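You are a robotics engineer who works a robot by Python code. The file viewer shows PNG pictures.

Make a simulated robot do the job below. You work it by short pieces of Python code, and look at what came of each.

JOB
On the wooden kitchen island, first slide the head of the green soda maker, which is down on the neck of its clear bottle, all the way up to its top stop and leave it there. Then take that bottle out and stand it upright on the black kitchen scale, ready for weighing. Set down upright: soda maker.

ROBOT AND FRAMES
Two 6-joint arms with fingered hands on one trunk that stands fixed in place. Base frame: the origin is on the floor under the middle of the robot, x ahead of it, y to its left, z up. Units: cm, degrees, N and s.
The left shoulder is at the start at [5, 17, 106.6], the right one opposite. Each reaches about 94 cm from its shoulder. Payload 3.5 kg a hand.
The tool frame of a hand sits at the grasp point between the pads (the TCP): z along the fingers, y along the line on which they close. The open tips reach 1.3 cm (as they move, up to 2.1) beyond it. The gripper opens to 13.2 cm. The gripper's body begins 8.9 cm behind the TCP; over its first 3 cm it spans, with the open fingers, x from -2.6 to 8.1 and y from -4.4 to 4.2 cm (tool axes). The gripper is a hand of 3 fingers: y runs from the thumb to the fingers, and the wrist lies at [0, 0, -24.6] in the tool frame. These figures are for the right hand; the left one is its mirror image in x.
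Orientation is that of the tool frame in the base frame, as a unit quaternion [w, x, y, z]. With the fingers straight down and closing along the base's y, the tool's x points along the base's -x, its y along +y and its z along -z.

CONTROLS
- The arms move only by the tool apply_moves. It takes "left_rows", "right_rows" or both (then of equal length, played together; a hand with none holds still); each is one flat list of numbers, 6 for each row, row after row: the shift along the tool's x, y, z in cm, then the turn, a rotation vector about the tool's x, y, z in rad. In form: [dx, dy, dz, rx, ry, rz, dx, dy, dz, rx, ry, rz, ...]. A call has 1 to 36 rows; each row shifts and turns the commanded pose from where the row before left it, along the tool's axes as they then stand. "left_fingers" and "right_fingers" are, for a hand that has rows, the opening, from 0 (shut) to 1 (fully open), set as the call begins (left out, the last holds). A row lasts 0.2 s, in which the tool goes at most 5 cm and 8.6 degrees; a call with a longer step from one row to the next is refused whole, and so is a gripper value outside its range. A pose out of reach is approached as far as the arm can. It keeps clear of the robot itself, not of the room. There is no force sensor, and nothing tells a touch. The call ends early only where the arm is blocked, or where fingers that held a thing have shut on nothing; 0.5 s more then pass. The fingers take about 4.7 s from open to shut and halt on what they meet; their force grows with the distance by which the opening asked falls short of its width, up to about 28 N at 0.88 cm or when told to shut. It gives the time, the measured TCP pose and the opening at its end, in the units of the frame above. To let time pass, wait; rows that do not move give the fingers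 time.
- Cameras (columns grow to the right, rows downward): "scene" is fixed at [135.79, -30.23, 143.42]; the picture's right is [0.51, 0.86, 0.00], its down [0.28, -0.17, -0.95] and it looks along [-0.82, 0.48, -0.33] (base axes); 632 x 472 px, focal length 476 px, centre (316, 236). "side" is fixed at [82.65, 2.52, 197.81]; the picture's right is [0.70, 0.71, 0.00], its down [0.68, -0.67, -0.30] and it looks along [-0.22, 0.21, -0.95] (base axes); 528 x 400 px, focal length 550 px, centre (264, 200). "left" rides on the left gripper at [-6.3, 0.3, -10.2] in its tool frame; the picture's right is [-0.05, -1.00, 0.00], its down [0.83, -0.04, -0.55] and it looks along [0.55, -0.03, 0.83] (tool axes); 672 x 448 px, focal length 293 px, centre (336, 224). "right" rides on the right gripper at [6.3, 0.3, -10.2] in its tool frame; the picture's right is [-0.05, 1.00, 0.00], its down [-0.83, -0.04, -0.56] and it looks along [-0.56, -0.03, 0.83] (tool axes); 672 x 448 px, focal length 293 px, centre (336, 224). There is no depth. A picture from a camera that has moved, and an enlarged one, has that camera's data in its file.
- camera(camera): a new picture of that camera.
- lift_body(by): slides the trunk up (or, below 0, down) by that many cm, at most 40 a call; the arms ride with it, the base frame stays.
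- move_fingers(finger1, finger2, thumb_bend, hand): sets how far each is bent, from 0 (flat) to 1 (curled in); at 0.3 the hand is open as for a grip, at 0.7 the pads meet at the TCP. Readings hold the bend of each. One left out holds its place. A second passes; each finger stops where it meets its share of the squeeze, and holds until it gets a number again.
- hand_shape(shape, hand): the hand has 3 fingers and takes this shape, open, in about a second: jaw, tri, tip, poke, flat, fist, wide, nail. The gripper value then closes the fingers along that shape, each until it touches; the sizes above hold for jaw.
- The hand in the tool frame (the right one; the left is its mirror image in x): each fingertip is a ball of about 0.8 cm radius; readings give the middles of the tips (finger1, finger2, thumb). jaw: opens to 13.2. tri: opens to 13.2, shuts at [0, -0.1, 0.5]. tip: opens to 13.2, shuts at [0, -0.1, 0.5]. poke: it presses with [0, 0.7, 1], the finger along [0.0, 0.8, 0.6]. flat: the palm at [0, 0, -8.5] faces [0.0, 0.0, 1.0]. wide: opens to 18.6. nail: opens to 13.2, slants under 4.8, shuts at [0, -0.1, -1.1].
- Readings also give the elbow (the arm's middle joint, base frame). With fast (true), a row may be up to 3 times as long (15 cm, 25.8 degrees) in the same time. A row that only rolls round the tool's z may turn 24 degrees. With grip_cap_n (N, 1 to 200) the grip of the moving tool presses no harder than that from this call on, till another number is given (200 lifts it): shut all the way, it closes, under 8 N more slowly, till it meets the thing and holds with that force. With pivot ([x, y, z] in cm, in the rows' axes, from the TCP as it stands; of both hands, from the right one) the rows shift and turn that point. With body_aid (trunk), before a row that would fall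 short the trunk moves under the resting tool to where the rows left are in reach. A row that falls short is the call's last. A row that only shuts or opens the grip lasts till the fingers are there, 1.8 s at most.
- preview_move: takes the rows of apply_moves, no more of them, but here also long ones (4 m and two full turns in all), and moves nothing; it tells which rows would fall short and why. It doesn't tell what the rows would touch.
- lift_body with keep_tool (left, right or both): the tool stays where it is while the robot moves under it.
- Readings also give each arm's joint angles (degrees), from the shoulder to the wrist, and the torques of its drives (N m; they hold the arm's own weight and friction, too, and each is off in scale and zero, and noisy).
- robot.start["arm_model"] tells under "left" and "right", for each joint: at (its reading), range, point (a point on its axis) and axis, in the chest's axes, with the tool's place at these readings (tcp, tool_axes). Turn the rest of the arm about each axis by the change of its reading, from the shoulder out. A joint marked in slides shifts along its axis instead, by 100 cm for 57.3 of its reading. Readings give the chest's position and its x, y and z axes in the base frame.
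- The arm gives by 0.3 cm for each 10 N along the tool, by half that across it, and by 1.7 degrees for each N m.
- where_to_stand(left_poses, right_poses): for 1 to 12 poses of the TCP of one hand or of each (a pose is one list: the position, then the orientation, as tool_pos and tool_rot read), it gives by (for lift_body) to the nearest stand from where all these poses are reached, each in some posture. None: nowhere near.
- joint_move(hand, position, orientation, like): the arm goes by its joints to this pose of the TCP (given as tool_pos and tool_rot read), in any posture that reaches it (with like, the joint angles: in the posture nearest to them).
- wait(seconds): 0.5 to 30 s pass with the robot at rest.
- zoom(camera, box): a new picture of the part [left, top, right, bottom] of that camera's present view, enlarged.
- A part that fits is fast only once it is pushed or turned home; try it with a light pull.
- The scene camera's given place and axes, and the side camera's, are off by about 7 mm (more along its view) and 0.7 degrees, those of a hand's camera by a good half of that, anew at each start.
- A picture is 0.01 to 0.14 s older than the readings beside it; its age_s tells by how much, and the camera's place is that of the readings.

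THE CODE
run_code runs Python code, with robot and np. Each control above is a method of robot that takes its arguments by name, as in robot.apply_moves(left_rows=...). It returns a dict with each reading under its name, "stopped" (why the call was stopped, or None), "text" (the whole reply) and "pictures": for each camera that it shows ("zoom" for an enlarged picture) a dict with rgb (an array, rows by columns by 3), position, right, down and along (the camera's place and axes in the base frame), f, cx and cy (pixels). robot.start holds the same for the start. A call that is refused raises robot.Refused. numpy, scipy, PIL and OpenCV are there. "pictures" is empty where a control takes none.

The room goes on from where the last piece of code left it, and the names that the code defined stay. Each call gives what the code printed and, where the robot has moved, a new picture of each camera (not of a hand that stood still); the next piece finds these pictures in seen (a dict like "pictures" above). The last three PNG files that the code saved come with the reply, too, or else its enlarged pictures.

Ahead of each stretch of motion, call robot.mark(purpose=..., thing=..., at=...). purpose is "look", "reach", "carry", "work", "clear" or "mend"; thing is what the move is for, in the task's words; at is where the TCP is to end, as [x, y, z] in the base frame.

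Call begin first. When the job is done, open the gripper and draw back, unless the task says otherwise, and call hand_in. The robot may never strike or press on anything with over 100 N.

Request:
begin()

```text
The code runs in /workdir/runs/start0.
time_s: 0.0
left_tool_pos: [68.38, 17.04, 110.68]
left_tool_rot: [-0.002, 0.0, 1.0, 0.0]
left_finger_gap: 13.2
left_shape: jaw
left_bend: [0.3, 0.3, 0.3]
left_fingertips: [[-1.19, 7.4, 0.5], [1.23, 7.37, 0.5], [0.0, -7.49, 0.3]]
left_joint angles: [0.0, 114.5, 0.0, 15.7, 0.0, -114.5, 90.0]
left_joint torques: [-0.89, 13.58, -0.22, 10.73, -0.03, -0.28, -0.06]
left_elbow: [59.34, 17.09, 131.33]
right_tool_pos: [68.25, -17.03, 107.88]
right_tool_rot: [0.0, 0.0, 1.0, 0.0]
right_finger_gap: 13.18
right_shape: jaw
right_bend: [0.3, 0.3, 0.3]
right_fingertips: [[1.21, 7.36, 0.53], [-1.17, 7.46, 0.58], [0.07, -7.46, 0.42]]
right_joint angles: [0.0, 112.5, 0.0, 15.1, 0.0, -112.4, -90.0]
right_joint torques: [0.76, 15.72, -0.71, 9.16, -0.1, 0.07, -0.07]
right_elbow: [58.66, -17.17, 129.12]
trunk travel left (down, up): [-55.1, 15.9]
chest position: [0.14, 0.01, 106.5]
chest axes: [[1.0, 0.0, -0.0012], [0.0, 1.0, 0.0], [0.0012, 0.0, 1.0]]
at 0 s; pictures: scene, right, left, side
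```

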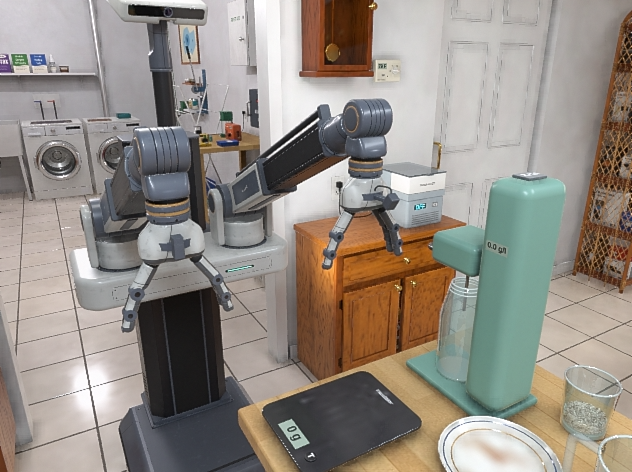

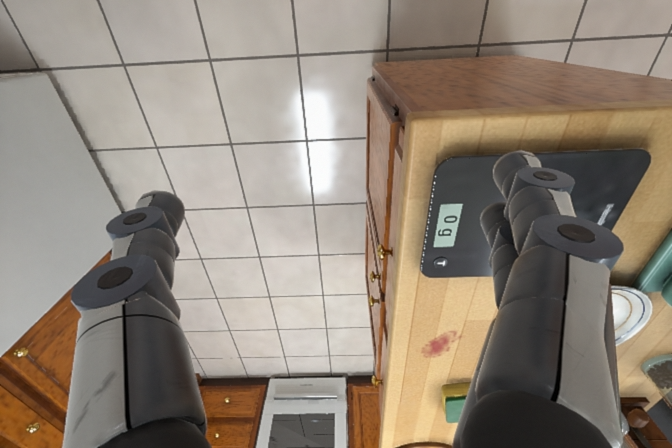

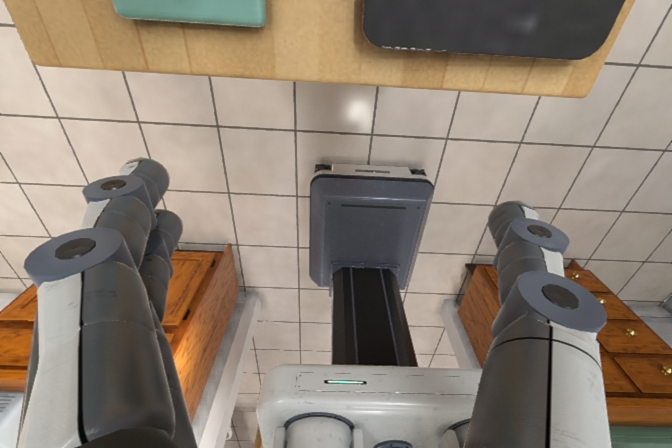

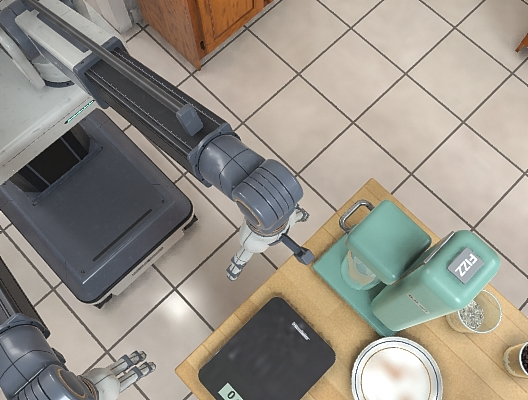

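```python
import json
print(robot.start.keys())
print(robot.start["arm_model"])
from PIL import Image
z1=robot.zoom(camera="scene", box=[400,160,600,430])
z2=robot.zoom(camera="side", box=[300,170,520,350])
for k,z in (("a",z1),("b",z2)):
    p=z["pictures"]["zoom"]
    print({kk:(v if kk!='rgb' else v.shape) for kk,v in p.items()})
    Image.fromarray(p["rgb"]).save(f"{k}.png")
for c,p in robot.start["pictures"].items():
    print(c,{kk:(v if kk!='rgb' else v.shape) for kk,v in p.items()})
```

```text
dict_keys(['stopped', 'text', 'time_s', 'left_tool_pos', 'left_tool_rot', 'left_finger_gap', 'left_shape', 'left_bend', 'left_fingertips', 'left_joint angles', 'left_joint torques', 'left_elbow', 'right_tool_pos', 'right_tool_rot', 'right_finger_gap', 'right_shape', 'right_bend', 'right_fingertips', 'right_joint angles', 'right_joint torques', 'right_elbow', 'trunk travel left (down, up)', 'chest position', 'chest axes', 'pictures', 'arm_model'])
{'left': {'at': [0.0, 114.52, 0.0, 15.74, 0.0, -114.51, 90.0], 'range': [[-107.0, 107.0], [38.0, 138.0], [0.0, 0.0], [0.0, 16.0], [-164.0, 164.0], [-115.0, 115.0], [-172.0, 172.0]], 'point': [[4.89, 17.0, -12.92], [4.87, 17.0, 0.08], [32.15, 17.0, 12.56], [58.95, 17.0, 24.83], [58.95, 17.0, 24.83], [68.04, 17.0, 28.99], [68.05, 17.0, 22.49]], 'axis': [[-0.0012, 0.0, 1.0], [0.0, -1.0, 0.0], [0.0, 0.0, 0.0], [0.9093, 0.0, 0.4161], [-0.9093, 0.0, -0.4161], [0.0, -1.0, 0.0], [-0.0015, 0.0, 1.0]], 'slides': [False, False, False, True, False, False, False], 'tcp': [68.08, 17.0, 4.36], 'tool_axes': [[-1.0, 0.0, -0.0015], [0.0, 1.0, 0.0], [0.0015, 0.0, -1.0]]}, 'right': {'at': [0.0, 112.46, 0.0, 15.1, 0.0, -112.45, -90.0], 'range': [[-107.0, 107.0], [38.0, 138.0], [0.0, 0.0], [0.0, 16.0], [-164.0, 164.0], [-115.0, 115.0], [-172.0, 172.0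]], 'point': [[4.89, -17.0, -12.92], [4.87, -17.0, 0.08], [32.58, -17.0, 11.57], [58.78, -17.0, 22.44], [58.78, -17.0, 22.44], [68.01, -17.0, 26.27], [68.02, -17.0, 19.77]], 'axis': [[0.0012, 0.0, -1.0], [0.0, -1.0, 0.0], [0.0, 0.0, 0.0], [0.9237, 0.0, 0.3831], [0.9237, 0.0, 0.3831], [0.0, -1.0, 0.0], [0.0014, 0.0, -1.0]], 'slides': [False, False, False, True, False, False, False], 'tcp': [68.05, -17.0, 1.64], 'tool_axes': [[-1.0, 0.0001, -0.0014], [0.0001, 1.0, 0.0], [0.0014, 0.0, -1.0]]}}
{'position': array([135.79, -30.23, 143.42]), 'right': array([0.5056, 0.8628, 0.    ]), 'down': array([ 0.2817, -0.1651, -0.9452]), 'along': array([-0.8155,  0.4779, -0.3265]), 'f': 831.4, 'cx': 79.6, 'cy': 132.9, 'age_s': 0.025, 'rgb': (472, 632, 3)}
{'position': array([ 82.65,   2.52, 197.81]), 'right': array([0.7017, 0.7125, 0.    ]), 'down': array([ 0.679 , -0.6687, -0.3029]), 'along': array([-0.2158,  0.2125, -0.953 ]), 'f': 1221.1, 'cx': -58.7, 'cy': 66.7, 'age_s': 0.035, 'rgb': (400, 528, 3)}
scene {'position': array([135.79, -30.23, 143.42]), 'right': array([0.5056, 0.8628, 0.    ]), 'down': array([ 0.2817, -0.1651, -0.9452]), 'along': array([-0.8155,  0.4779, -0.3265]), 'f': 475.6, 'cx': 316.0, 'cy': 236.0, 'age_s': 0.025, 'rgb': (472, 632, 3)}
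right {'position': array([ 62.02, -16.69, 118.2 ]), 'right': array([ 5.310e-02,  9.985e-01, -4.000e-04]), 'down': array([ 0.8311, -0.0441,  0.5544]), 'along': array([ 0.5536, -0.0298, -0.8323]), 'f': 293.1, 'cx': 336.0, 'cy': 224.0, 'age_s': 0.051, 'rgb': (448, 672, 3)}
left {'position': array([ 74.7 ,  17.36, 120.66]), 'right': array([ 5.030e-02, -9.987e-01,  2.000e-04]), 'down': array([-0.8294, -0.0416,  0.5572]), 'along': array([-0.5564, -0.0281, -0.8304]), 'f': 293.1, 'cx': 336.0, 'cy': 224.0, 'age_s': 0.039, 'rgb': (448, 672, 3)}
side {'position': array([ 82.65,   2.52, 197.81]), 'right': array([0.7017, 0.7125, 0.    ]), 'down': array([ 0.679 , -0.6687, -0.3029]), 'along': array([-0.2158,  0.2125, -0.953 ]), 'f': 549.5, 'cx': 264.0, 'cy': 200.0, 'age_s': 0.035, 'rgb': (400, 528, 3)}
at 0 s; pictures: a.png, b.png
```

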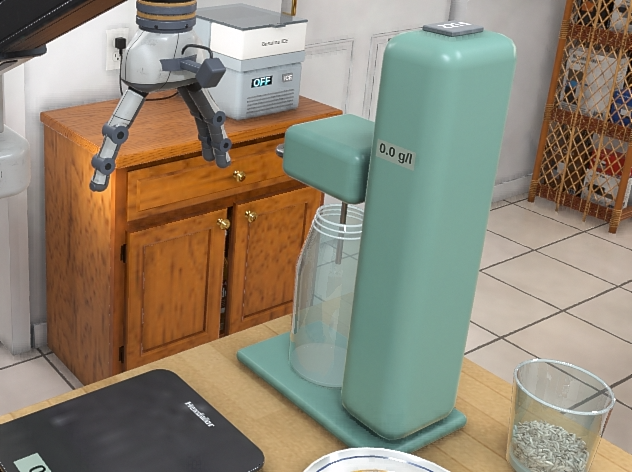

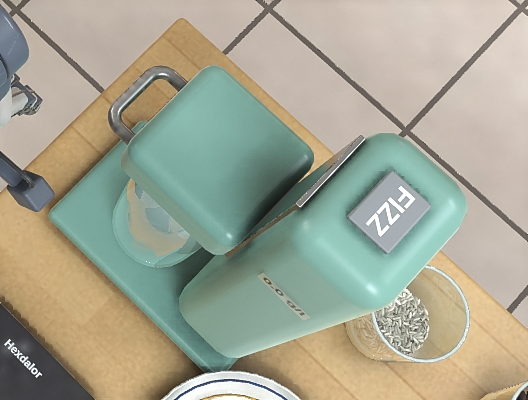

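```python
P={}
def zm(cam,box,name):
    p=robot.zoom(camera=cam, box=box)["pictures"]["zoom"]
    P[name]=p
    Image.fromarray(p["rgb"]).save(name+".png")
    return p
zm("scene",[420,210,520,310],"s1")
zm("side",[330,185,430,285],"d1")
zm("scene",[395,280,545,430],"s2")
```

```text
at 0 s; pictures: s1.png, d1.png, s2.png
```

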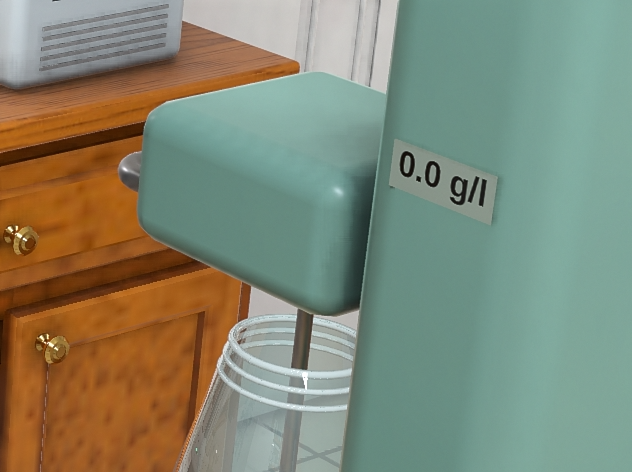

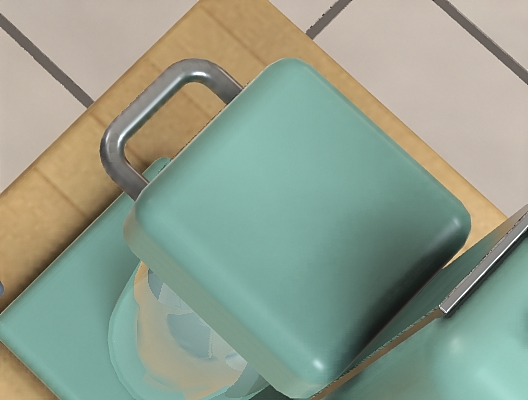

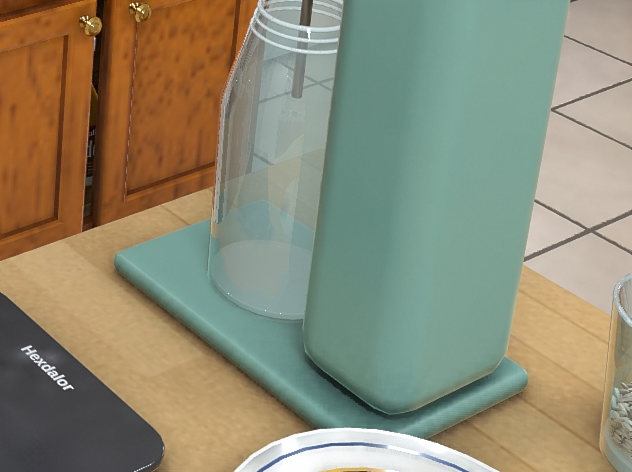

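```python
S=robot.start["pictures"]
P['a']=z1["pictures"]["zoom"];P['b']=z2["pictures"]["zoom"]
for k in S: P[k]=S[k]
def ray(p,u,v):
    if isinstance(p,str): p=P[p]
    d=np.array(p['along'])+(u-p['cx'])/p['f']*np.array(p['right'])+(v-p['cy'])/p['f']*np.array(p['down'])
    return np.array(p['position'],float),d/np.linalg.norm(d)
def tri(*obs):
    A=np.zeros((3,3));b=np.zeros(3);rs=[]
    for o in obs:
        c,d=ray(*o);M=np.eye(3)-np.outer(d,d);A+=M;b+=M@c;rs.append((c,M))
    x=np.linalg.solve(A,b)
    return np.round(x,2),[round(float(np.linalg.norm(M@(x-c))),2) for c,M in rs]
def onz(p,u,v,z):
    c,d=ray(p,u,v);return np.round(c+d*(z-c[2])/d[2],2)
def proj(p,X):
    if isinstance(p,str): p=P[p]
    d=np.array(X,float)-p['position'];w=d@p['along']
    return np.array([p['cx']+p['f']*(d@p['right'])/w,p['cy']+p['f']*(d@p['down'])/w]).T
print('table corner near right',tri(('scene',238,410),('side',175,370),('right',405,113),('left',587,97)))
print('table corner near left',tri(('side',372,178),('left',34,64)))
print('base corner',tri(('s2',115,255),('b',49,213)))
print('FIZZ centre',tri(('a',453,27),('b',389,212)))
print('head top corner',tri(('s1',335,190),('d1',318,367)))
print('head top corner front right',tri(('s1',150,113),('d1',138,208)))
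print('head top corner front left',tri(('s1',318,72),('d1',290,62)))
print('handle right corner',tri(('s1',132,170),('d1',113,145)))
print('scale label',tri(('a',199,414),('b',24,359)))
zm("side",[160,270,360,400],"d2")
zm("scene",[230,340,430,472],"s3")
zm("side",[400,215,510,325],"d3")
```

```text
table corner near right (array([69.94, -8.93, 87.76]), [1.5, 0.18, 1.34, 0.22])
table corner near left (array([70.31, 46.76, 88.06]), [0.08, 0.08])
base corner (array([75.31, 24.54, 89.96]), [0.93, 0.93])
FIZZ centre (array([ 91.87,  30.66, 128.85]), [0.9, 0.9])
head top corner (array([ 86.88,  26.64, 116.39]), [0.85, 0.85])
head top corner front right (array([ 78.1 ,  26.4 , 116.62]), [0.99, 0.99])
head top corner front left (array([ 78.35,  34.79, 116.87]), [1.02, 1.02])
handle right corner (array([ 75.37,  28.54, 113.12]), [0.92, 0.92])
scale label (array([82.52, 13.67, 90.68]), [0.78, 0.78])
at 0 s; pictures: d2.png, s3.png, d3.png
```

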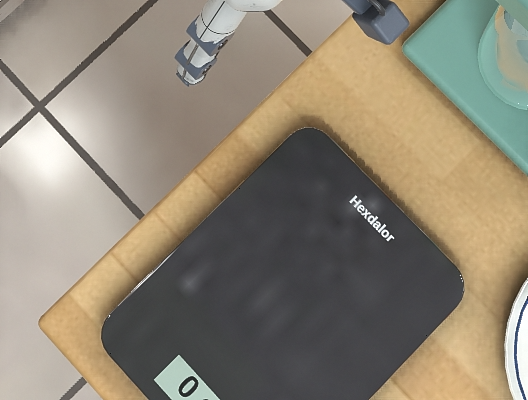

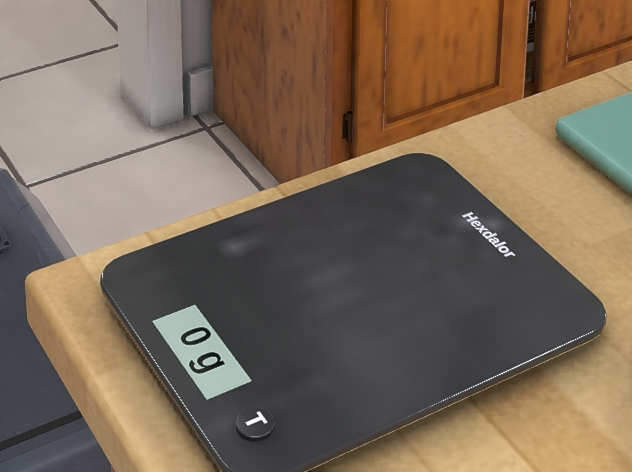

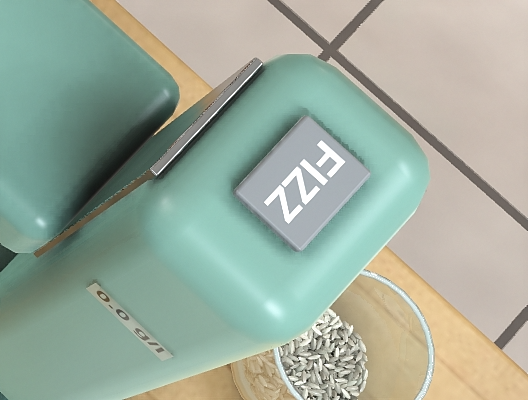

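```python
zm("right",[380,90,672,300],"r1")
zm("left",[0,0,336,130],"l1")
zm("left",[336,0,672,130],"l2")
```

```text
at 0 s; pictures: r1.png, l1.png, l2.png
```

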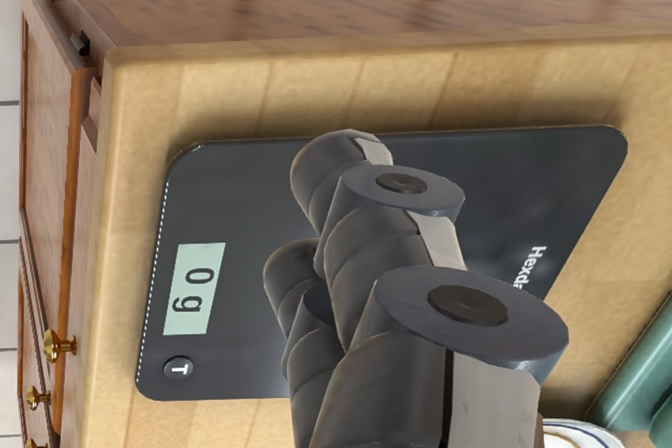

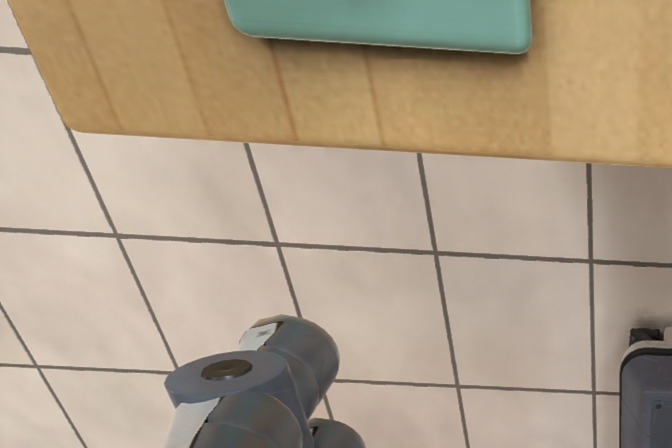

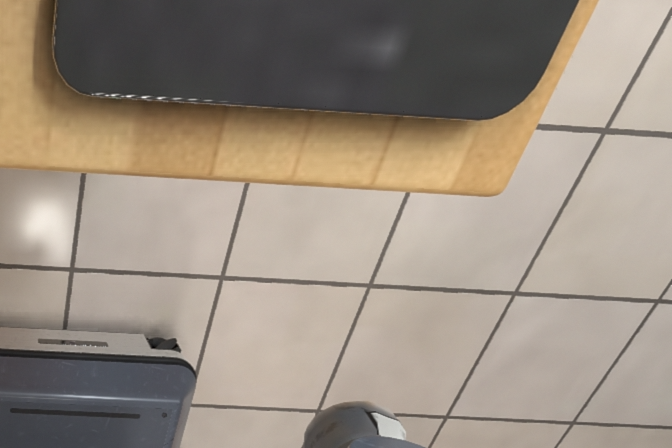

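```python
zm("scene",[305,195,425,285],"sf1")
zm("scene",[110,255,245,345],"sf2")
zm("side",[215,195,335,290],"df1")
```

```text
at 0 s; pictures: sf1.png, sf2.png, df1.png
```

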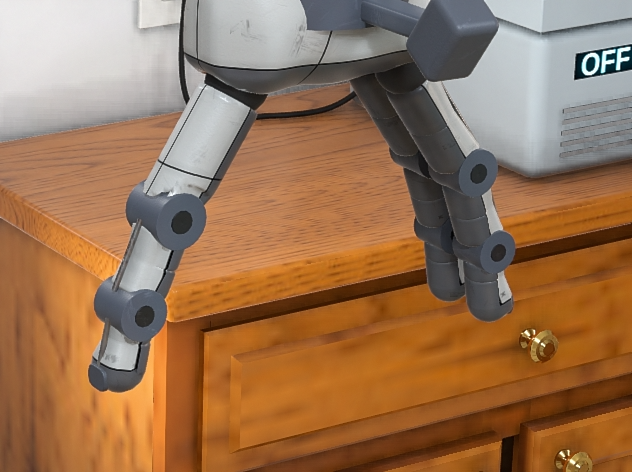

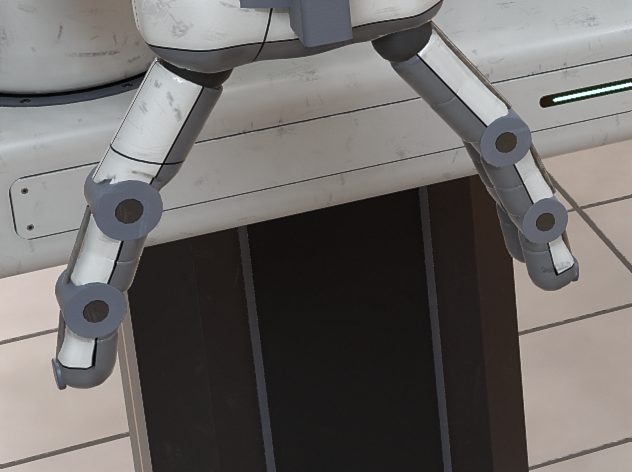

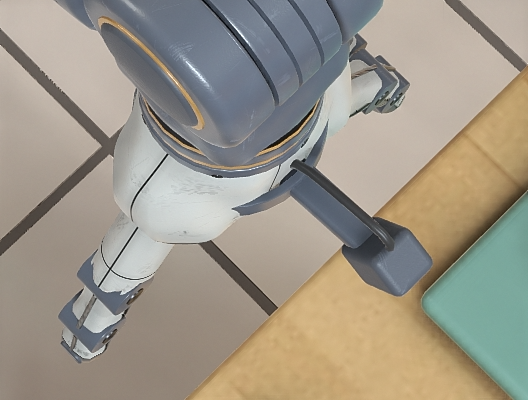

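```python
from scipy.spatial.transform import Rotation as Rot
from scipy.optimize import least_squares
def R_of(q): return Rot.from_quat([q[1],q[2],q[3],q[0]])
def q_of(R):
    q=R.as_quat();return [float(q[3]),float(q[0]),float(q[1]),float(q[2])]
st=robot.start
tips={h:[np.array(st[h+'_tool_pos'])+R_of(st[h+'_tool_rot']).apply(t) for t in st[h+'_fingertips']] for h in('left','right')}
print(proj('sf1',tips['left']),proj('sf2',tips['right']),proj('df1',tips['left']))
zm("side",[70,330,180,400],"df2")
print(proj('df2',tips['right']))
zm("side",[165,340,265,400],"d4")
zm("side",[60,200,330,400],"d5")
```

```text
[[434.2016116  317.58131197]
 [392.77665791 297.01601447]
 [ 66.0340541  381.87673351]] [[476.51016711 261.22452601]
 [502.30988424 289.86494218]
 [ 29.65053774 383.9615362 ]] [[381.40227795  97.47949573]
 [337.01839856  55.94169777]
 [ 85.94424417 339.39069604]]
[[335.71093979 196.61006768]
 [385.72167461 248.17410781]
 [  2.41860116 564.82449715]]
at 0 s; pictures: df2.png, d4.png, d5.png
```

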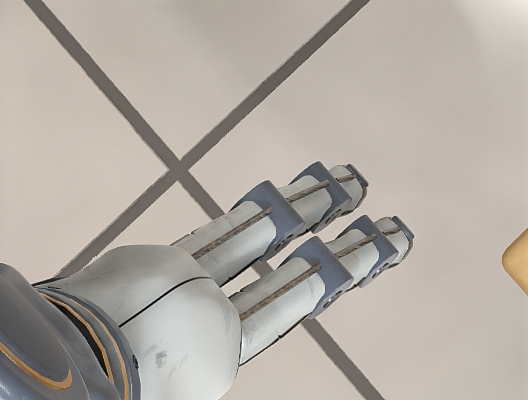

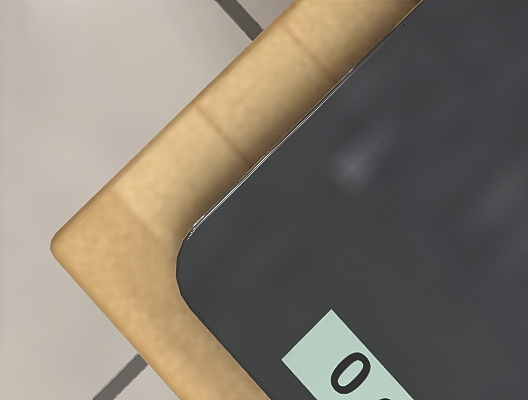

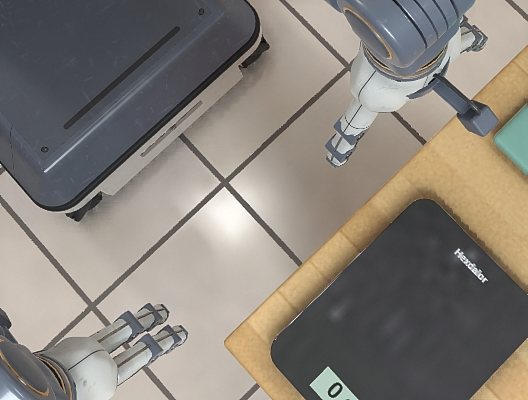

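```python
cam_of=lambda n:{'a':'scene','b':'side'}.get(n) or (n if n in('scene','side','left','right') else {'s':'scene','d':'side','l':'left','r':'right'}[n[0]])
P0=dict(P)
cams=['scene','side','left','right']
def corr(p,c):
    # c: rotation (rad) and shift (cm) in camera's own axes
    B=np.array([p['right'],p['down'],p['along']]).T
    B2=B@Rot.from_rotvec(c[:3]).as_matrix()
    q=dict(p);q['right'],q['down'],q['along']=B2.T;q['position']=np.array(p['position'])+B@c[3:]
    return q
known=[(tips['left'][2],('sf1',122,367)),(tips['left'][0],('sf1',488,299)),(tips['left'][1],('sf1',447,280)),
(tips['right'][2],('sf2',87,363)),(tips['right'][1],('sf2',551,268)),(tips['left'][2],('df1',86,339)),
(tips['right'][0],('df2',340,190)),(tips['right'][1],('df2',388,242))]
free=[([('s3',153,320),('d4',281,359),('r1',179,244)],.4),
([('s3',196,305),('d4',332,309),('r1',225,243)],.4),
([('s3',251,380),('r1',207,334)],.4),([('s3',207,400),('r1',163,335)],.4),([('s3',255,420),('r1',179,369)],.5),
([('s3',27,275),('d4',52,246),('r1',107,52),('l2',499,195)],1.5),
([('s3',468,216),('d2',356,202),('r1',539,252)],.6),
([('b',180,19),('l1',70,129)],1.2),
([('s2',116,257),('df1',423,303),('l1',528,50)],1.5),
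([('a',453,27),('d3',303,182)],.8),
([('s1',394,140),('d3',98,283)],1.0),([('s1',497,178),('d3',173,356)],1.0),
]
X0=[tri(*f[0])[0] for f in free]
def res(x):
    C={c:x[6*i:6*i+6] for i,c in enumerate(cams)}
    r=[]
    for c in cams:
        k=1 if c in('scene','side') else .55
        r+=list(C[c][:3]/np.radians(.6*k))+list(C[c][3:]/(np.array([.5,.5,.9])*k))
    def e(o,X,s):
        p=P0[o[0]];sc=p['f']/S[cam_of(o[0])]['f']
        return list((proj(corr(p,C[cam_of(o[0])]),X)-o[1:])/sc/s)
    for X,o in known: r+=e(o,X,.8)
    for i,(obs,s) in enumerate(free):
        for o in obs: r+=e(o,x[24+3*i:27+3*i],s)
    return np.array(r)
sol=least_squares(res,np.r_[np.zeros(24),np.ravel(X0)],loss='soft_l1')
C={c:sol.x[6*i:6*i+6] for i,c in enumerate(cams)}
for c in cams: print(c,np.degrees(C[c][:3]).round(2),C[c][3:].round(2))
print(sol.x[24:].reshape(-1,3).round(2)); print(np.round(sol.fun,1))
for n in P0: P[n]=corr(P0[n],C[cam_of(n)])
def zm(cam,box,name):
    p=robot.zoom(camera=cam, box=box)["pictures"]["zoom"]
    P0[name]=p;P[name]=corr(p,C[cam])
    Image.fromarray(p["rgb"]).save(name+".png")
    return P[name]
print('head top corner',tri(('s1',335,190),('d1',318,367)))
print('head top corner front right',tri(('s1',150,113),('d1',138,208)))
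print('head top corner front left',tri(('s1',318,72),('d1',290,62)))
print('handle right corner',tri(('s1',135,170),('d1',113,145)))
```

```text
scene [-0.39 -1.09 -0.07] [-0.21  0.03 -0.1 ]
side [ 0.03 -0.11 -0.15] [ 0.09  0.06 -0.28]
left [ 0.02 -0.03  0.03] [-0.02 -0.02 -0.11]
right [-0.02  0.08 -0.03] [0.17 0.06 0.25]
[[ 78.97  -5.79  89.88]
 [ 79.04  -3.4   89.85]
 [ 84.99  -3.36  89.88]
 [ 85.01  -5.79  89.79]
 [ 87.44  -4.57  90.04]
 [ 69.88  -9.53  87.24]
 [ 80.34  12.94  90.  ]
 [ 70.36  46.36  88.56]
 [ 74.67  23.85  88.93]
 [ 91.25  30.27 128.46]
 [ 89.3   25.17 118.79]
 [ 93.26  25.16 118.78]]
[-0.7 -1.8 -0.1 -0.4  0.1 -0.1  0.  -0.2 -0.3  0.2  0.1 -0.3  0.1 -0.1
  0.1 -0.1 -0.1 -0.2 -0.1  0.2 -0.1  0.6  0.2  0.5 -0.6 -0.8  0.   0.3
 -0.1 -0.1  0.2 -0.2  0.6  0.8  0.5 -0.5 -0.4  0.4  0.   0.3 -0.3  0.
  0.3 -0.5 -0.1  0.2 -0.3  0.   0.3  0.2  0.1 -0.1  0.7 -0.5 -0.7 -0.1
 -0.   0.   0.   0.  -0.5  0.3  0.5  0.1 -1.1  1.3 -1.2 -0.3  1.2  0.5
 -0.   0.1  0.9 -0.2 -0.6  0.6  0.  -0.2  0.1  0.1 -0.   0.1 -0.2  0.1
 -0.3 -0.4 -0.  -0.2 -0.1  0.   0.1 -0.   0.3 -0.  -0.3  0.  -0.1  0.
  0.1 -0. ]
head top corner (array([ 86.3 ,  26.13, 115.87]), [0.03, 0.03])
head top corner front right (array([ 77.46,  25.83, 116.01]), [0.07, 0.07])
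head top corner front left (array([ 77.62,  34.27, 116.26]), [0.04, 0.04])
handle right corner (array([ 74.71,  28.  , 112.46]), [0.03, 0.03])
at 0 s; pictures: none, as the robot has not moved
```

```python
def onplane(p,u,v,ax,val):
    c,d=ray(p,u,v);return np.round(c+d*(val-c[ax])/d[ax],2)
print('nozzle top',onplane('s1',304,315,1,30.1),'tip',onplane('s2',297,96,1,30.1))
print('head bottom', onplane('s1',325,314,1,25.6),onplane('s1',145,236,1,25.4))
print('handle', [onz('d1',u,v,112.5) for u,v in [(113,145),(192,70),(140,188),(232,92),(100,150),(143,93),(158,109)]])
print('head outline', [onz('d1',u,v,115.7) for u,v in [(135,210),(290,58),(470,225),(318,385),(205,132),(380,128)]])
print('rail', [onz('d3',u,v,127.5) for u,v in [(152,172),(260,60)]])
print('scale', [onz('d2',u,v,89.9) for u,v in [(110,313),(293,134),(328,134),(458,268),(458,305),(370,400),(110,360)]])
print('scale', [onz('s3',u,v,89.9) for u,v in [(120,257),(400,155),(445,162),(603,307),(590,332),(310,465),(103,290),(220,462)]])
print('base', [onz('s2',u,v,89.2) for u,v in [(117,254),(265,203),(527,372),(400,440)]])
print('base', [onz('l1',u,v,88.9) for u,v in [(238,36),(530,52)]])
zm("scene",[425,265,495,335],"s4")
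zm("scene",[420,325,500,405],"s5")
zm("side",[330,240,400,300],"d6")
```

```text
nozzle top [ 82.    30.1  108.66] tip [ 82.05  30.1  102.01]
head bottom [ 86.9   25.6  111.64] [ 78.27  25.4  111.48]
handle [array([ 74.7 ,  27.97, 112.5 ]), array([ 74.78,  32.58, 112.5 ]), array([ 76.68,  27.43, 112.5 ]), array([ 76.55,  33.05, 112.5 ]), array([ 74.47,  27.44, 112.5 ]), array([ 74.05,  30.44, 112.5 ]), array([ 74.94,  30.38, 112.5 ])]
head outline [array([ 77.37,  25.72, 115.7 ]), array([ 77.44,  34.58, 115.7 ]), array([ 86.77,  34.48, 115.7 ]), array([ 86.78,  25.69, 115.7 ]), array([ 77.14,  29.95, 115.7 ]), array([ 81.8 ,  34.94, 115.7 ])]
rail [array([ 87.36,  27.07, 127.5 ]), array([ 87.41,  33.02, 127.5 ])]
scale [array([73.51, -5.01, 89.9 ]), array([73.62, 13.22, 89.9 ]), array([75.43, 15.07, 89.9 ]), array([88.74, 14.99, 89.9 ]), array([90.5 , 13.13, 89.9 ]), array([90.57,  4.08, 89.9 ]), array([75.86, -7.16, 89.9 ])]
scale [array([73.77, -5.28, 89.9 ]), array([73.65, 12.8 , 89.9 ]), array([75.53, 14.71, 89.9 ]), array([89.5 , 14.58, 89.9 ]), array([90.55, 12.82, 89.9 ]), array([90.82, -3.58, 89.9 ]), array([75.7, -7.1, 89.9]), array([88.68, -7.  , 89.9 ])]
base [array([74.75, 23.9 , 89.2 ]), array([75.05, 36.11, 89.2 ]), array([94.73, 36.27, 89.2 ]), array([95.01, 25.89, 89.2 ])]
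base [array([74.52, 36.69, 88.9 ]), array([74.57, 23.77, 88.9 ])]
at 0 s; pictures: s4.png, s5.png, d6.png
```

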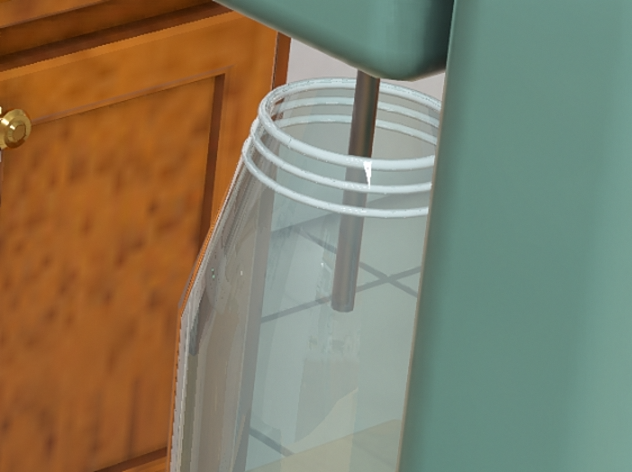

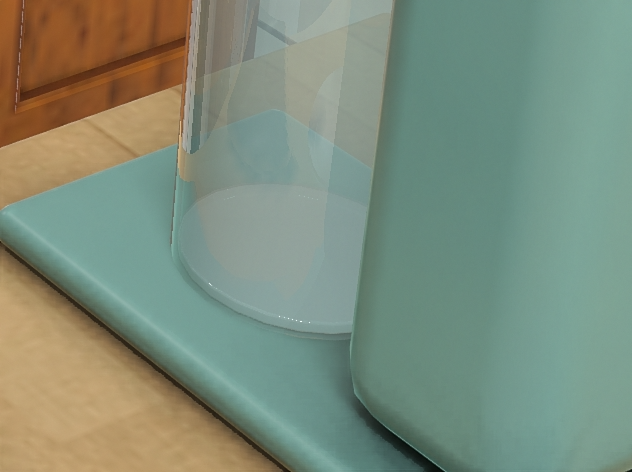

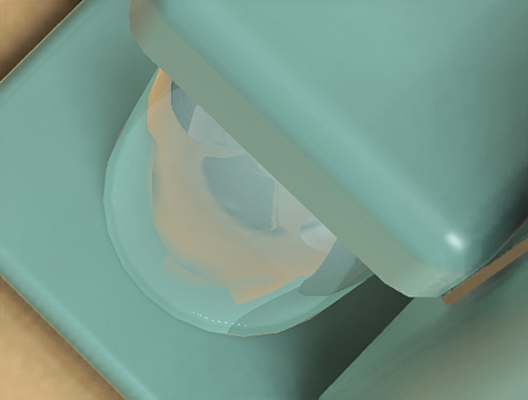

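```python
def circ(pts):
    pts=np.array(pts)[:,:2]
    A=np.c_[2*pts,np.ones(len(pts))];b=(pts**2).sum(1)
    s=np.linalg.lstsq(A,b,rcond=None)[0];return np.round([s[0],s[1],np.sqrt(s[2]+s[0]**2+s[1]**2)],2)
for z in (88.8,89.1,89.4,89.7):
    print(z,circ([onz('d6',u,v,z) for u,v in [(109,155),(104,195),(112,245),(134,284),(170,318),(215,335),(260,335),(300,320)]]),
      circ([onz('s5',u,v,z) for u,v in [(172,255),(185,280),(215,305),(260,328),(305,338),(348,340)]]))
for z in (106.5,107,107.5,108):
    print(z,circ([onz('s4',u,v,z) for u,v in [(263,108),(290,86),(335,79),(400,88),(436,102),(280,136),(320,156),(370,164),(430,162)]]))
c,d=ray('s4',181,317);t=((np.array([82,30.1])-c[:2])@d[:2])/(d[:2]@d[:2]);x=c+t*d;print('shoulder',x,np.linalg.norm(x[:2]-[82,30.1]))
c,d=ray('s4',243,155);t=((np.array([82,30.1])-c[:2])@d[:2])/(d[:2]@d[:2]);x=c+t*d;print('neck',x,np.linalg.norm(x[:2]-[82,30.1]))
c,d=ray('s5',177,180);t=((np.array([82,30.1])-c[:2])@d[:2])/(d[:2]@d[:2]);x=c+t*d;print('body',x,np.linalg.norm(x[:2]-[82,30.1]))
print('plate',[onz('side',u,v,90) for u,v in [(351,380),(395,336),(443,385),(365,350)]])
print('glass',tri(('scene',594,381),('side',480,311)))
print('table', onplane('s5',150,362,1,23.7), onplane('s2',450,428,0,95.2))
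```

```text
88.8 [82.03 30.1   3.92] [81.34 30.89  4.1 ]
89.1 [82.04 30.03  3.91] [81.64 30.57  4.09]
89.4 [82.04 29.95  3.9 ] [81.94 30.23  4.06]
89.7 [82.04 29.87  3.89] [82.23 29.9   4.05]
106.5 [80.61 31.75  2.69]
107 [81.36 30.91  2.65]
107.5 [82.1  30.07  2.61]
108 [82.85 29.23  2.58]
shoulder [ 79.07736622  27.22783588 101.08624745] 4.097696298730237
neck [ 79.90654616  28.10308055 106.08729178] 2.8931360633039125
body [79.13354982 27.28881199 91.80363162] 4.014886626881596
plate [array([94.75, 13.38, 90.  ]), array([95.19, 25.26, 90.  ]), array([107.34,  24.98,  90.  ]), array([92.92, 19.25, 90.  ])]
glass (array([102.25,  38.14,  96.89]), [0.01, 0.01])
table [82.22 23.7  88.17] [95.2  29.59 88.55]
at 0 s; pictures: none, as the robot has not moved
```

```python
from scipy.spatial.transform import Slerp
cmd={'p':np.array(st['left_tool_pos'],float),'R':R_of(st['left_tool_rot'])}
def rows_for(poses,start=None):
    p,R=(start or (cmd['p'],cmd['R']));rows=[]
    for p2,R2 in poses:
        d=R.inv().apply(np.array(p2)-p);r=(R.inv()*R2).as_rotvec()
        assert np.linalg.norm(d)<=5 and np.degrees(np.linalg.norm(r))<=8.55,(d,np.degrees(np.linalg.norm(r)))
        rows+=[float(v) for v in (*d,*r)];p,R=np.array(p2,float),R2
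    return rows
def ease(n,a=.25):
    t=(np.arange(n)+.5)/n;v=np.minimum(1,np.minimum(t,1-t)/a);v=np.sin(v*np.pi/2)
    return np.cumsum(v)/v.sum()
def bez(pts,s):
    pts=[np.array(p,float) for p in pts]
    while len(pts)>1: pts=[a*(1-s)+b*s for a,b in zip(pts,pts[1:])]
    return pts[0]
def seg(p1,R1,n,via=(),start=None):
    p,R=(start or (cmd['p'],cmd['R']))
    sl=Slerp([0,1],Rot.concatenate([R,R1]))
    return [(bez([p,*via,p1],s),sl(min(s,1))) for s in ease(n)]
log=[]
def show(r):
    log.append(r)
    print('t',r['time_s'],'stopped',r['stopped'])
    for k in ('left_tool_pos','left_tool_rot','left_finger_gap','left_bend','left_fingertips','left_joint angles','left_joint torques','chest position'): print(' ',k,r.get(k))
    print('  cmd',cmd['p'].round(2),'rot err',np.degrees((R_of(r['left_tool_rot'])*cmd['R'].inv()).as_rotvec()).round(2))
def go(poses,**kw):
    r=robot.apply_moves(left_rows=rows_for(poses),**kw)
    cmd['p'],cmd['R']=np.array(poses[-1][0],float),poses[-1][1]
    show(r);return r
def axesR(y,z):
    y=np.array(y,float);z=np.array(z,float);return Rot.from_matrix(np.c_[np.cross(y,z),y,z])
def ik(p,R,sh=np.array([5,17,106.6])):
    w=p-24.6*R.apply([0,0,1])-sh;L=np.linalg.norm(w)
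    yaw=np.arctan2(w[1],w[0]);pit=np.arcsin(w[2]/L)
    A=Rot.from_euler('ZY',[yaw,-pit])
    M=A.inv()*R*axesR([0,1,0],[1,0,0]).inv()
    a,b,c=M.as_euler('XYX',degrees=True)
    return np.round([np.degrees(yaw),90+np.degrees(pit),L,-a,-b,90-c],1)
RH=axesR([0,0,-1],[1,0,0]);RH2=axesR([0,0,1],[1,0,0]);RB=axesR([0,1,0],[1,0,0])
print(ik(cmd['p'],cmd['R']))
for nm,p,R in [('h',[74.2,30.2,112.5],RH),('h up',[74.2,30.2,122.5],RH),('h2',[74.2,30.2,112.5],RH2),('b',[82,30.1,96],RB),('bpre',[72,30.1,96],RB),('s',[82,5,97],Rot.from_euler('z',-22,degrees=True)*RB)]: print(nm,ik(np.array(p),R))
path=seg([70,30.2,112.5],RH,22,via=[[67.5,24,112]])
pts=np.array([[2.8,8.2,1.3],[-2.8,8.2,1.3],[1,-8.4,1.3],[-1,-8.4,1.3],[-8.1,1.5,-8.9],[-8.1,-1.5,-8.9]])
for p,R in path[::2]:
    W=p+R.apply(pts);print(ik(p,R),W[W[:,0].argmax()].round(1))
print(robot.preview_move(left_rows=rows_for(path))['text'])
```

```text
[   0.   114.3   69.7   -0.  -114.5   90. ]
h [ 16.5  97.2  46.9  67.  -18.  114.1]
h up [ 16.5 108.9  49.2  42.5 -24.9 140.3]
h2 [ 16.5  97.2  46.9  67.  -18.  -65.9]
b [ 14.   78.9  55.  127.6 -17.8 -39. ]
bpre [ 17.2  76.6  45.6 126.9 -21.7 -39. ]
s [ -2.9  80.   55.1 116.8 -21.5 -28.4]
[   0.3  114.4   69.4    0.6 -114.1   90.4] [ 76.4  15.8 119.7]
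[   2.7  115.1   67.7    5.  -110.6   93.9] [ 75.7  17.9 120.4]
[   6.6  115.8   64.7   12.  -104.1   99.2] [ 74.3  21.3 121.4]
[ 10.8 115.9  61.2  19.3 -96.1 104.3] [ 72.5  24.9 121.9]
[ 14.6 115.2  57.5  26.  -87.2 108.7] [ 72.3  15.8 115.3]
[ 17.7 113.7  53.9  32.3 -77.4 112.5] [ 72.7  18.4 116.9]
[ 20.  111.3  50.4  38.2 -66.4 115.7] [ 72.8  21.2 118.3]
[ 21.1 108.1  47.3  44.1 -54.4 118.2] [ 72.6  24.1 119.4]
[ 20.9 104.3  44.9  50.6 -41.1 119.4] [ 72.2  27.  120.3]
[ 19.5 100.5  43.4  58.5 -28.4 118.3] [ 71.7  29.5 120.7]
[ 18.3  98.2  42.9  65.9 -20.7 114.9] [ 71.4  31.  120.9]
every row is in reach
left fingertips at the last pose, as now bent (base frame): [[70.4, 31.4, 105.2], [70.4, 29.0, 105.2], [70.2, 30.2, 120.1]]
at 0 s; pictures: scene, side
```

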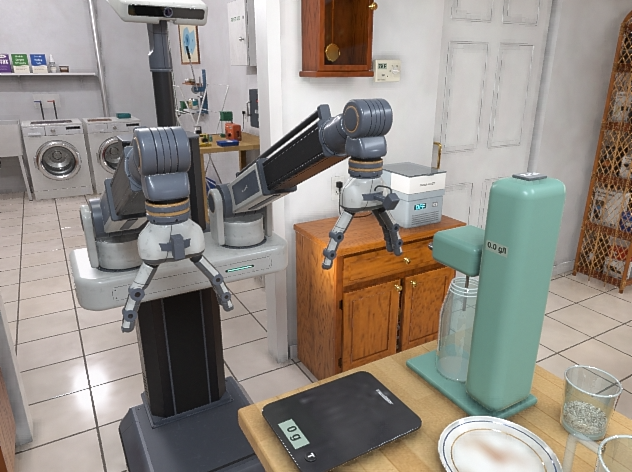

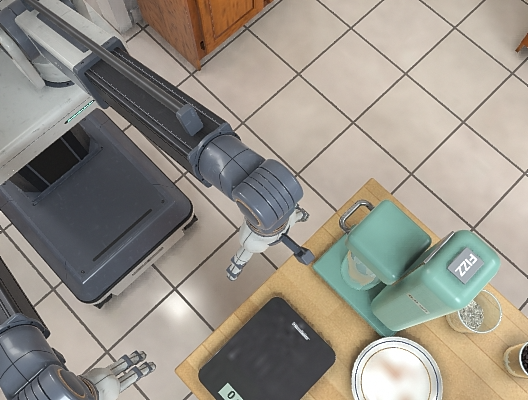

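```python
robot.mark(purpose="reach", thing="handle of the soda maker's head", at=[74.1,30.2,112.5])
r=go(path,left_fingers=0.33)
```

```text
t 5.5 stopped None
  left_tool_pos [69.89, 30.11, 112.47]
  left_tool_rot [-0.5, 0.498, -0.499, 0.502]
  left_finger_gap 4.24
  left_bend [0.57, 0.57, 0.57]
  left_fingertips [[-1.16, 2.94, 0.61], [1.16, 2.85, 0.55], [0.04, -3.1, 0.45]]
  left_joint angles [18.2, 98.1, 0.0, 0.4, 67.8, -19.9, 113.5]
  left_joint torques [-1.44, 10.04, -0.19, 4.25, 0.21, 0.21, -0.06]
  chest position [0.11, 0.03, 106.5]
  cmd [ 70.   30.2 112.5] rot err [-0.06 -0.29 -0.17]
at 6 s; pictures: scene, left, side
```

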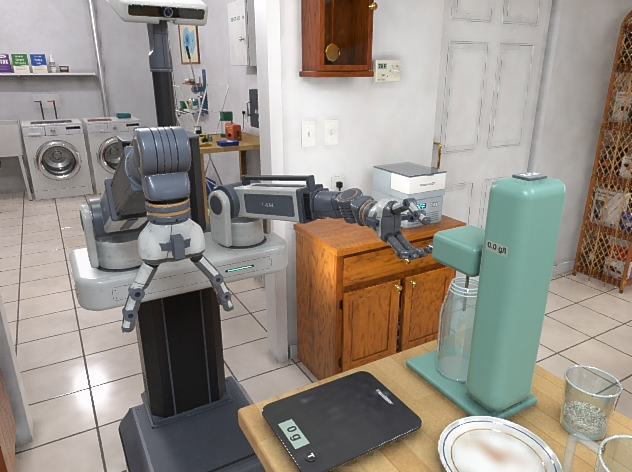

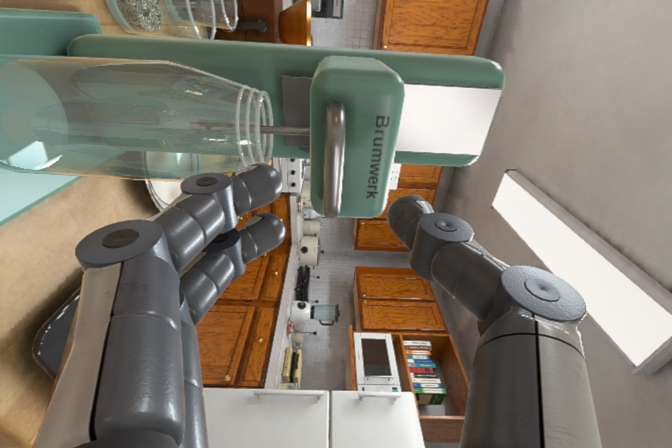

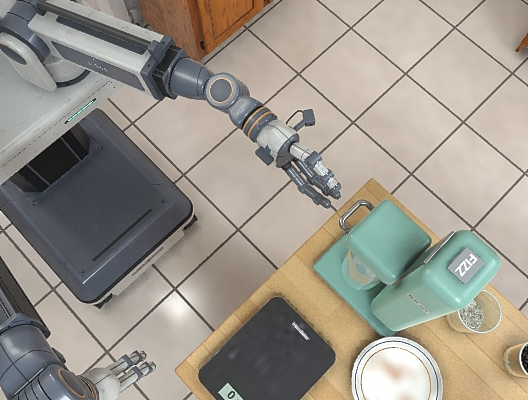

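```python
zm("left",[180,30,520,256],"l3")
zm("scene",[385,185,505,285],"s6")
zm("side",[290,150,400,250],"d7")
print(proj('l3',[[74.5,30.2,112.5],[74.7,28,112.5],[74.7,32.6,112.5],[82,30.1,102],[87.3,27.07,127.5],[87.3,33,127.5]]))
```

```text
[[302.35393633 275.90487229]
 [299.06652155 342.11805963]
 [306.65960456 184.48548475]
 [ 25.10491706 185.55537246]
 [603.46327059 245.03622424]
 [648.64268518 114.81318142]]
at 6 s; pictures: l3.png, s6.png, d7.png
```

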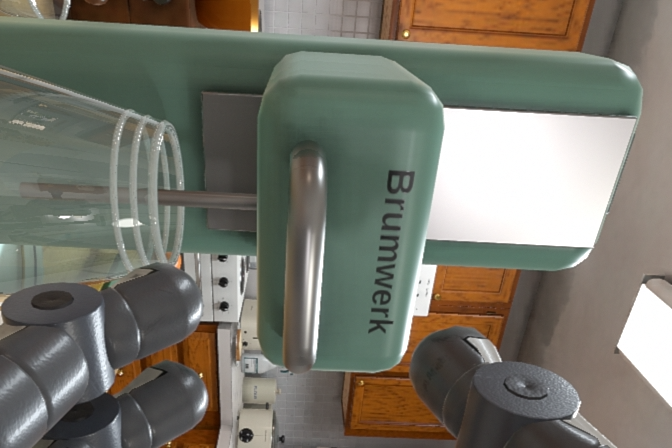

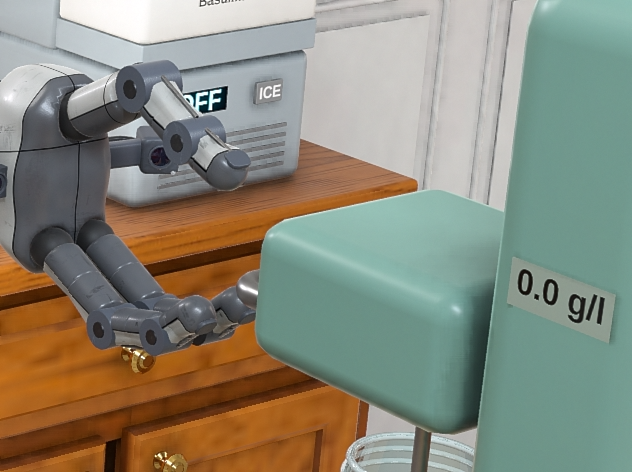

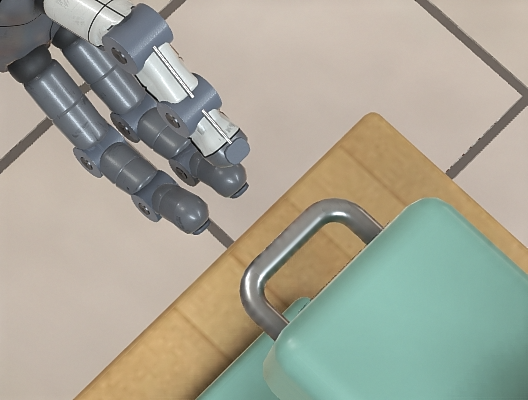

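```python
print('rail top',tri(('l3',637,117),('d3',258,59)),tri(('l3',592,247),('d3',151,171)))
print('rail bottom',onplane('l3',202,92,0,87.3),onplane('l3',208,228,0,87.3))
print('head front',[onplane('l3',u,v,0,77.6) for u,v in [(257,200),(257,300),(433,200),(416,300)]])
print('bar',[onplane('l3',u,v,0,74.5) for u,v in [(286,260),(323,260),(304,260)]])
print('nozzle tip',tri(('l3',22,190),('s2',297,96)))
print('bar top',[onz('d7',u,v,112.5) for u,v in [(277,234),(292,250)]])
tp=[np.array(r['left_tool_pos'])+R_of(r['left_tool_rot']).apply(t) for t in r['left_fingertips']]
print(proj('d7',tp),proj('s6',tp),proj('l3',tp))
```

```text
rail top (array([ 87.37,  33.01, 127.12]), [0.14, 0.14]) (array([ 87.31,  27.09, 127.01]), [0.15, 0.15])
rail bottom [ 87.3   32.92 107.99] [ 87.3   26.96 107.98]
head front [array([ 77.6 ,  31.29, 111.04]), array([ 77.6 ,  27.92, 111.04]), array([ 77.6 ,  31.56, 116.44]), array([ 77.6 ,  28.18, 116.44])]
bar [array([ 74.5 ,  30.64, 112.04]), array([ 74.5 ,  30.69, 113.04]), array([ 74.5 ,  30.66, 112.52])]
nozzle tip (array([ 81.98,  30.04, 101.94]), [0.12, 0.12])
bar top [array([ 73.91,  30.23, 112.5 ]), array([ 74.79,  30.17, 112.5 ])]
[[224.8569333  183.23878537]
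 [186.09195652 218.11294537]
 [219.25873941 152.61860074]] [[237.03424039 309.14670762]
 [193.04247866 316.76769789]
 [222.24289111 174.00347912]] [[159.0146774  298.75865011]
 [171.953813   393.59080465]
 [442.42101039 365.29426967]]
at 6 s; pictures: none, as the robot has not moved
```

```python
r=go(seg([74.2,30.25,112.53],RH,5))
robot.mark(purpose="reach", thing="handle of the soda maker's head", at=[74.2,30.25,112.53])
r=go([(cmd['p'],cmd['R'])],left_fingers=0.0,grip_cap_n=18)
zm("left",[180,100,520,326],"l4")
zm("scene",[395,185,515,285],"s7")
zm("side",[300,165,410,265],"d8")
```

```text
t 6.9 stopped None
  left_tool_pos [74.05, 30.15, 112.55]
  left_tool_rot [-0.501, 0.498, -0.5, 0.501]
  left_finger_gap 4.24
  left_bend [0.57, 0.57, 0.57]
  left_fingertips [[-1.16, 2.94, 0.61], [1.16, 2.85, 0.55], [0.04, -3.1, 0.45]]
  left_joint angles [16.6, 97.5, 0.0, 2.7, 67.7, -18.3, 113.4]
  left_joint torques [-0.63, 10.18, -0.29, 3.1, 0.33, 0.17, -0.14]
  chest position [0.12, 0.03, 106.5]
  cmd [ 74.2   30.25 112.53] rot err [ 0.11 -0.23 -0.11]
t 9.4 stopped None
  left_tool_pos [74.08, 30.2, 112.6]
  left_tool_rot [-0.501, 0.498, -0.501, 0.501]
  left_finger_gap 0.55
  left_bend [0.68, 0.68, 0.68]
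  left_fingertips [[-1.17, 1.06, 0.54], [1.17, 1.16, 0.52], [0.1, -1.14, 0.37]]
  left_joint angles [16.7, 97.5, 0.0, 2.7, 67.4, -18.3, 113.7]
  left_joint torques [0.26, 13.96, -0.24, 2.37, 0.5, 0.7, -0.04]
  chest position [0.17, 0.04, 106.49]
  cmd [ 74.2   30.25 112.53] rot err [ 0.17 -0.17 -0.17]
at 9 s; pictures: scene, left, side, l4.png, s7.png, d8.png
```

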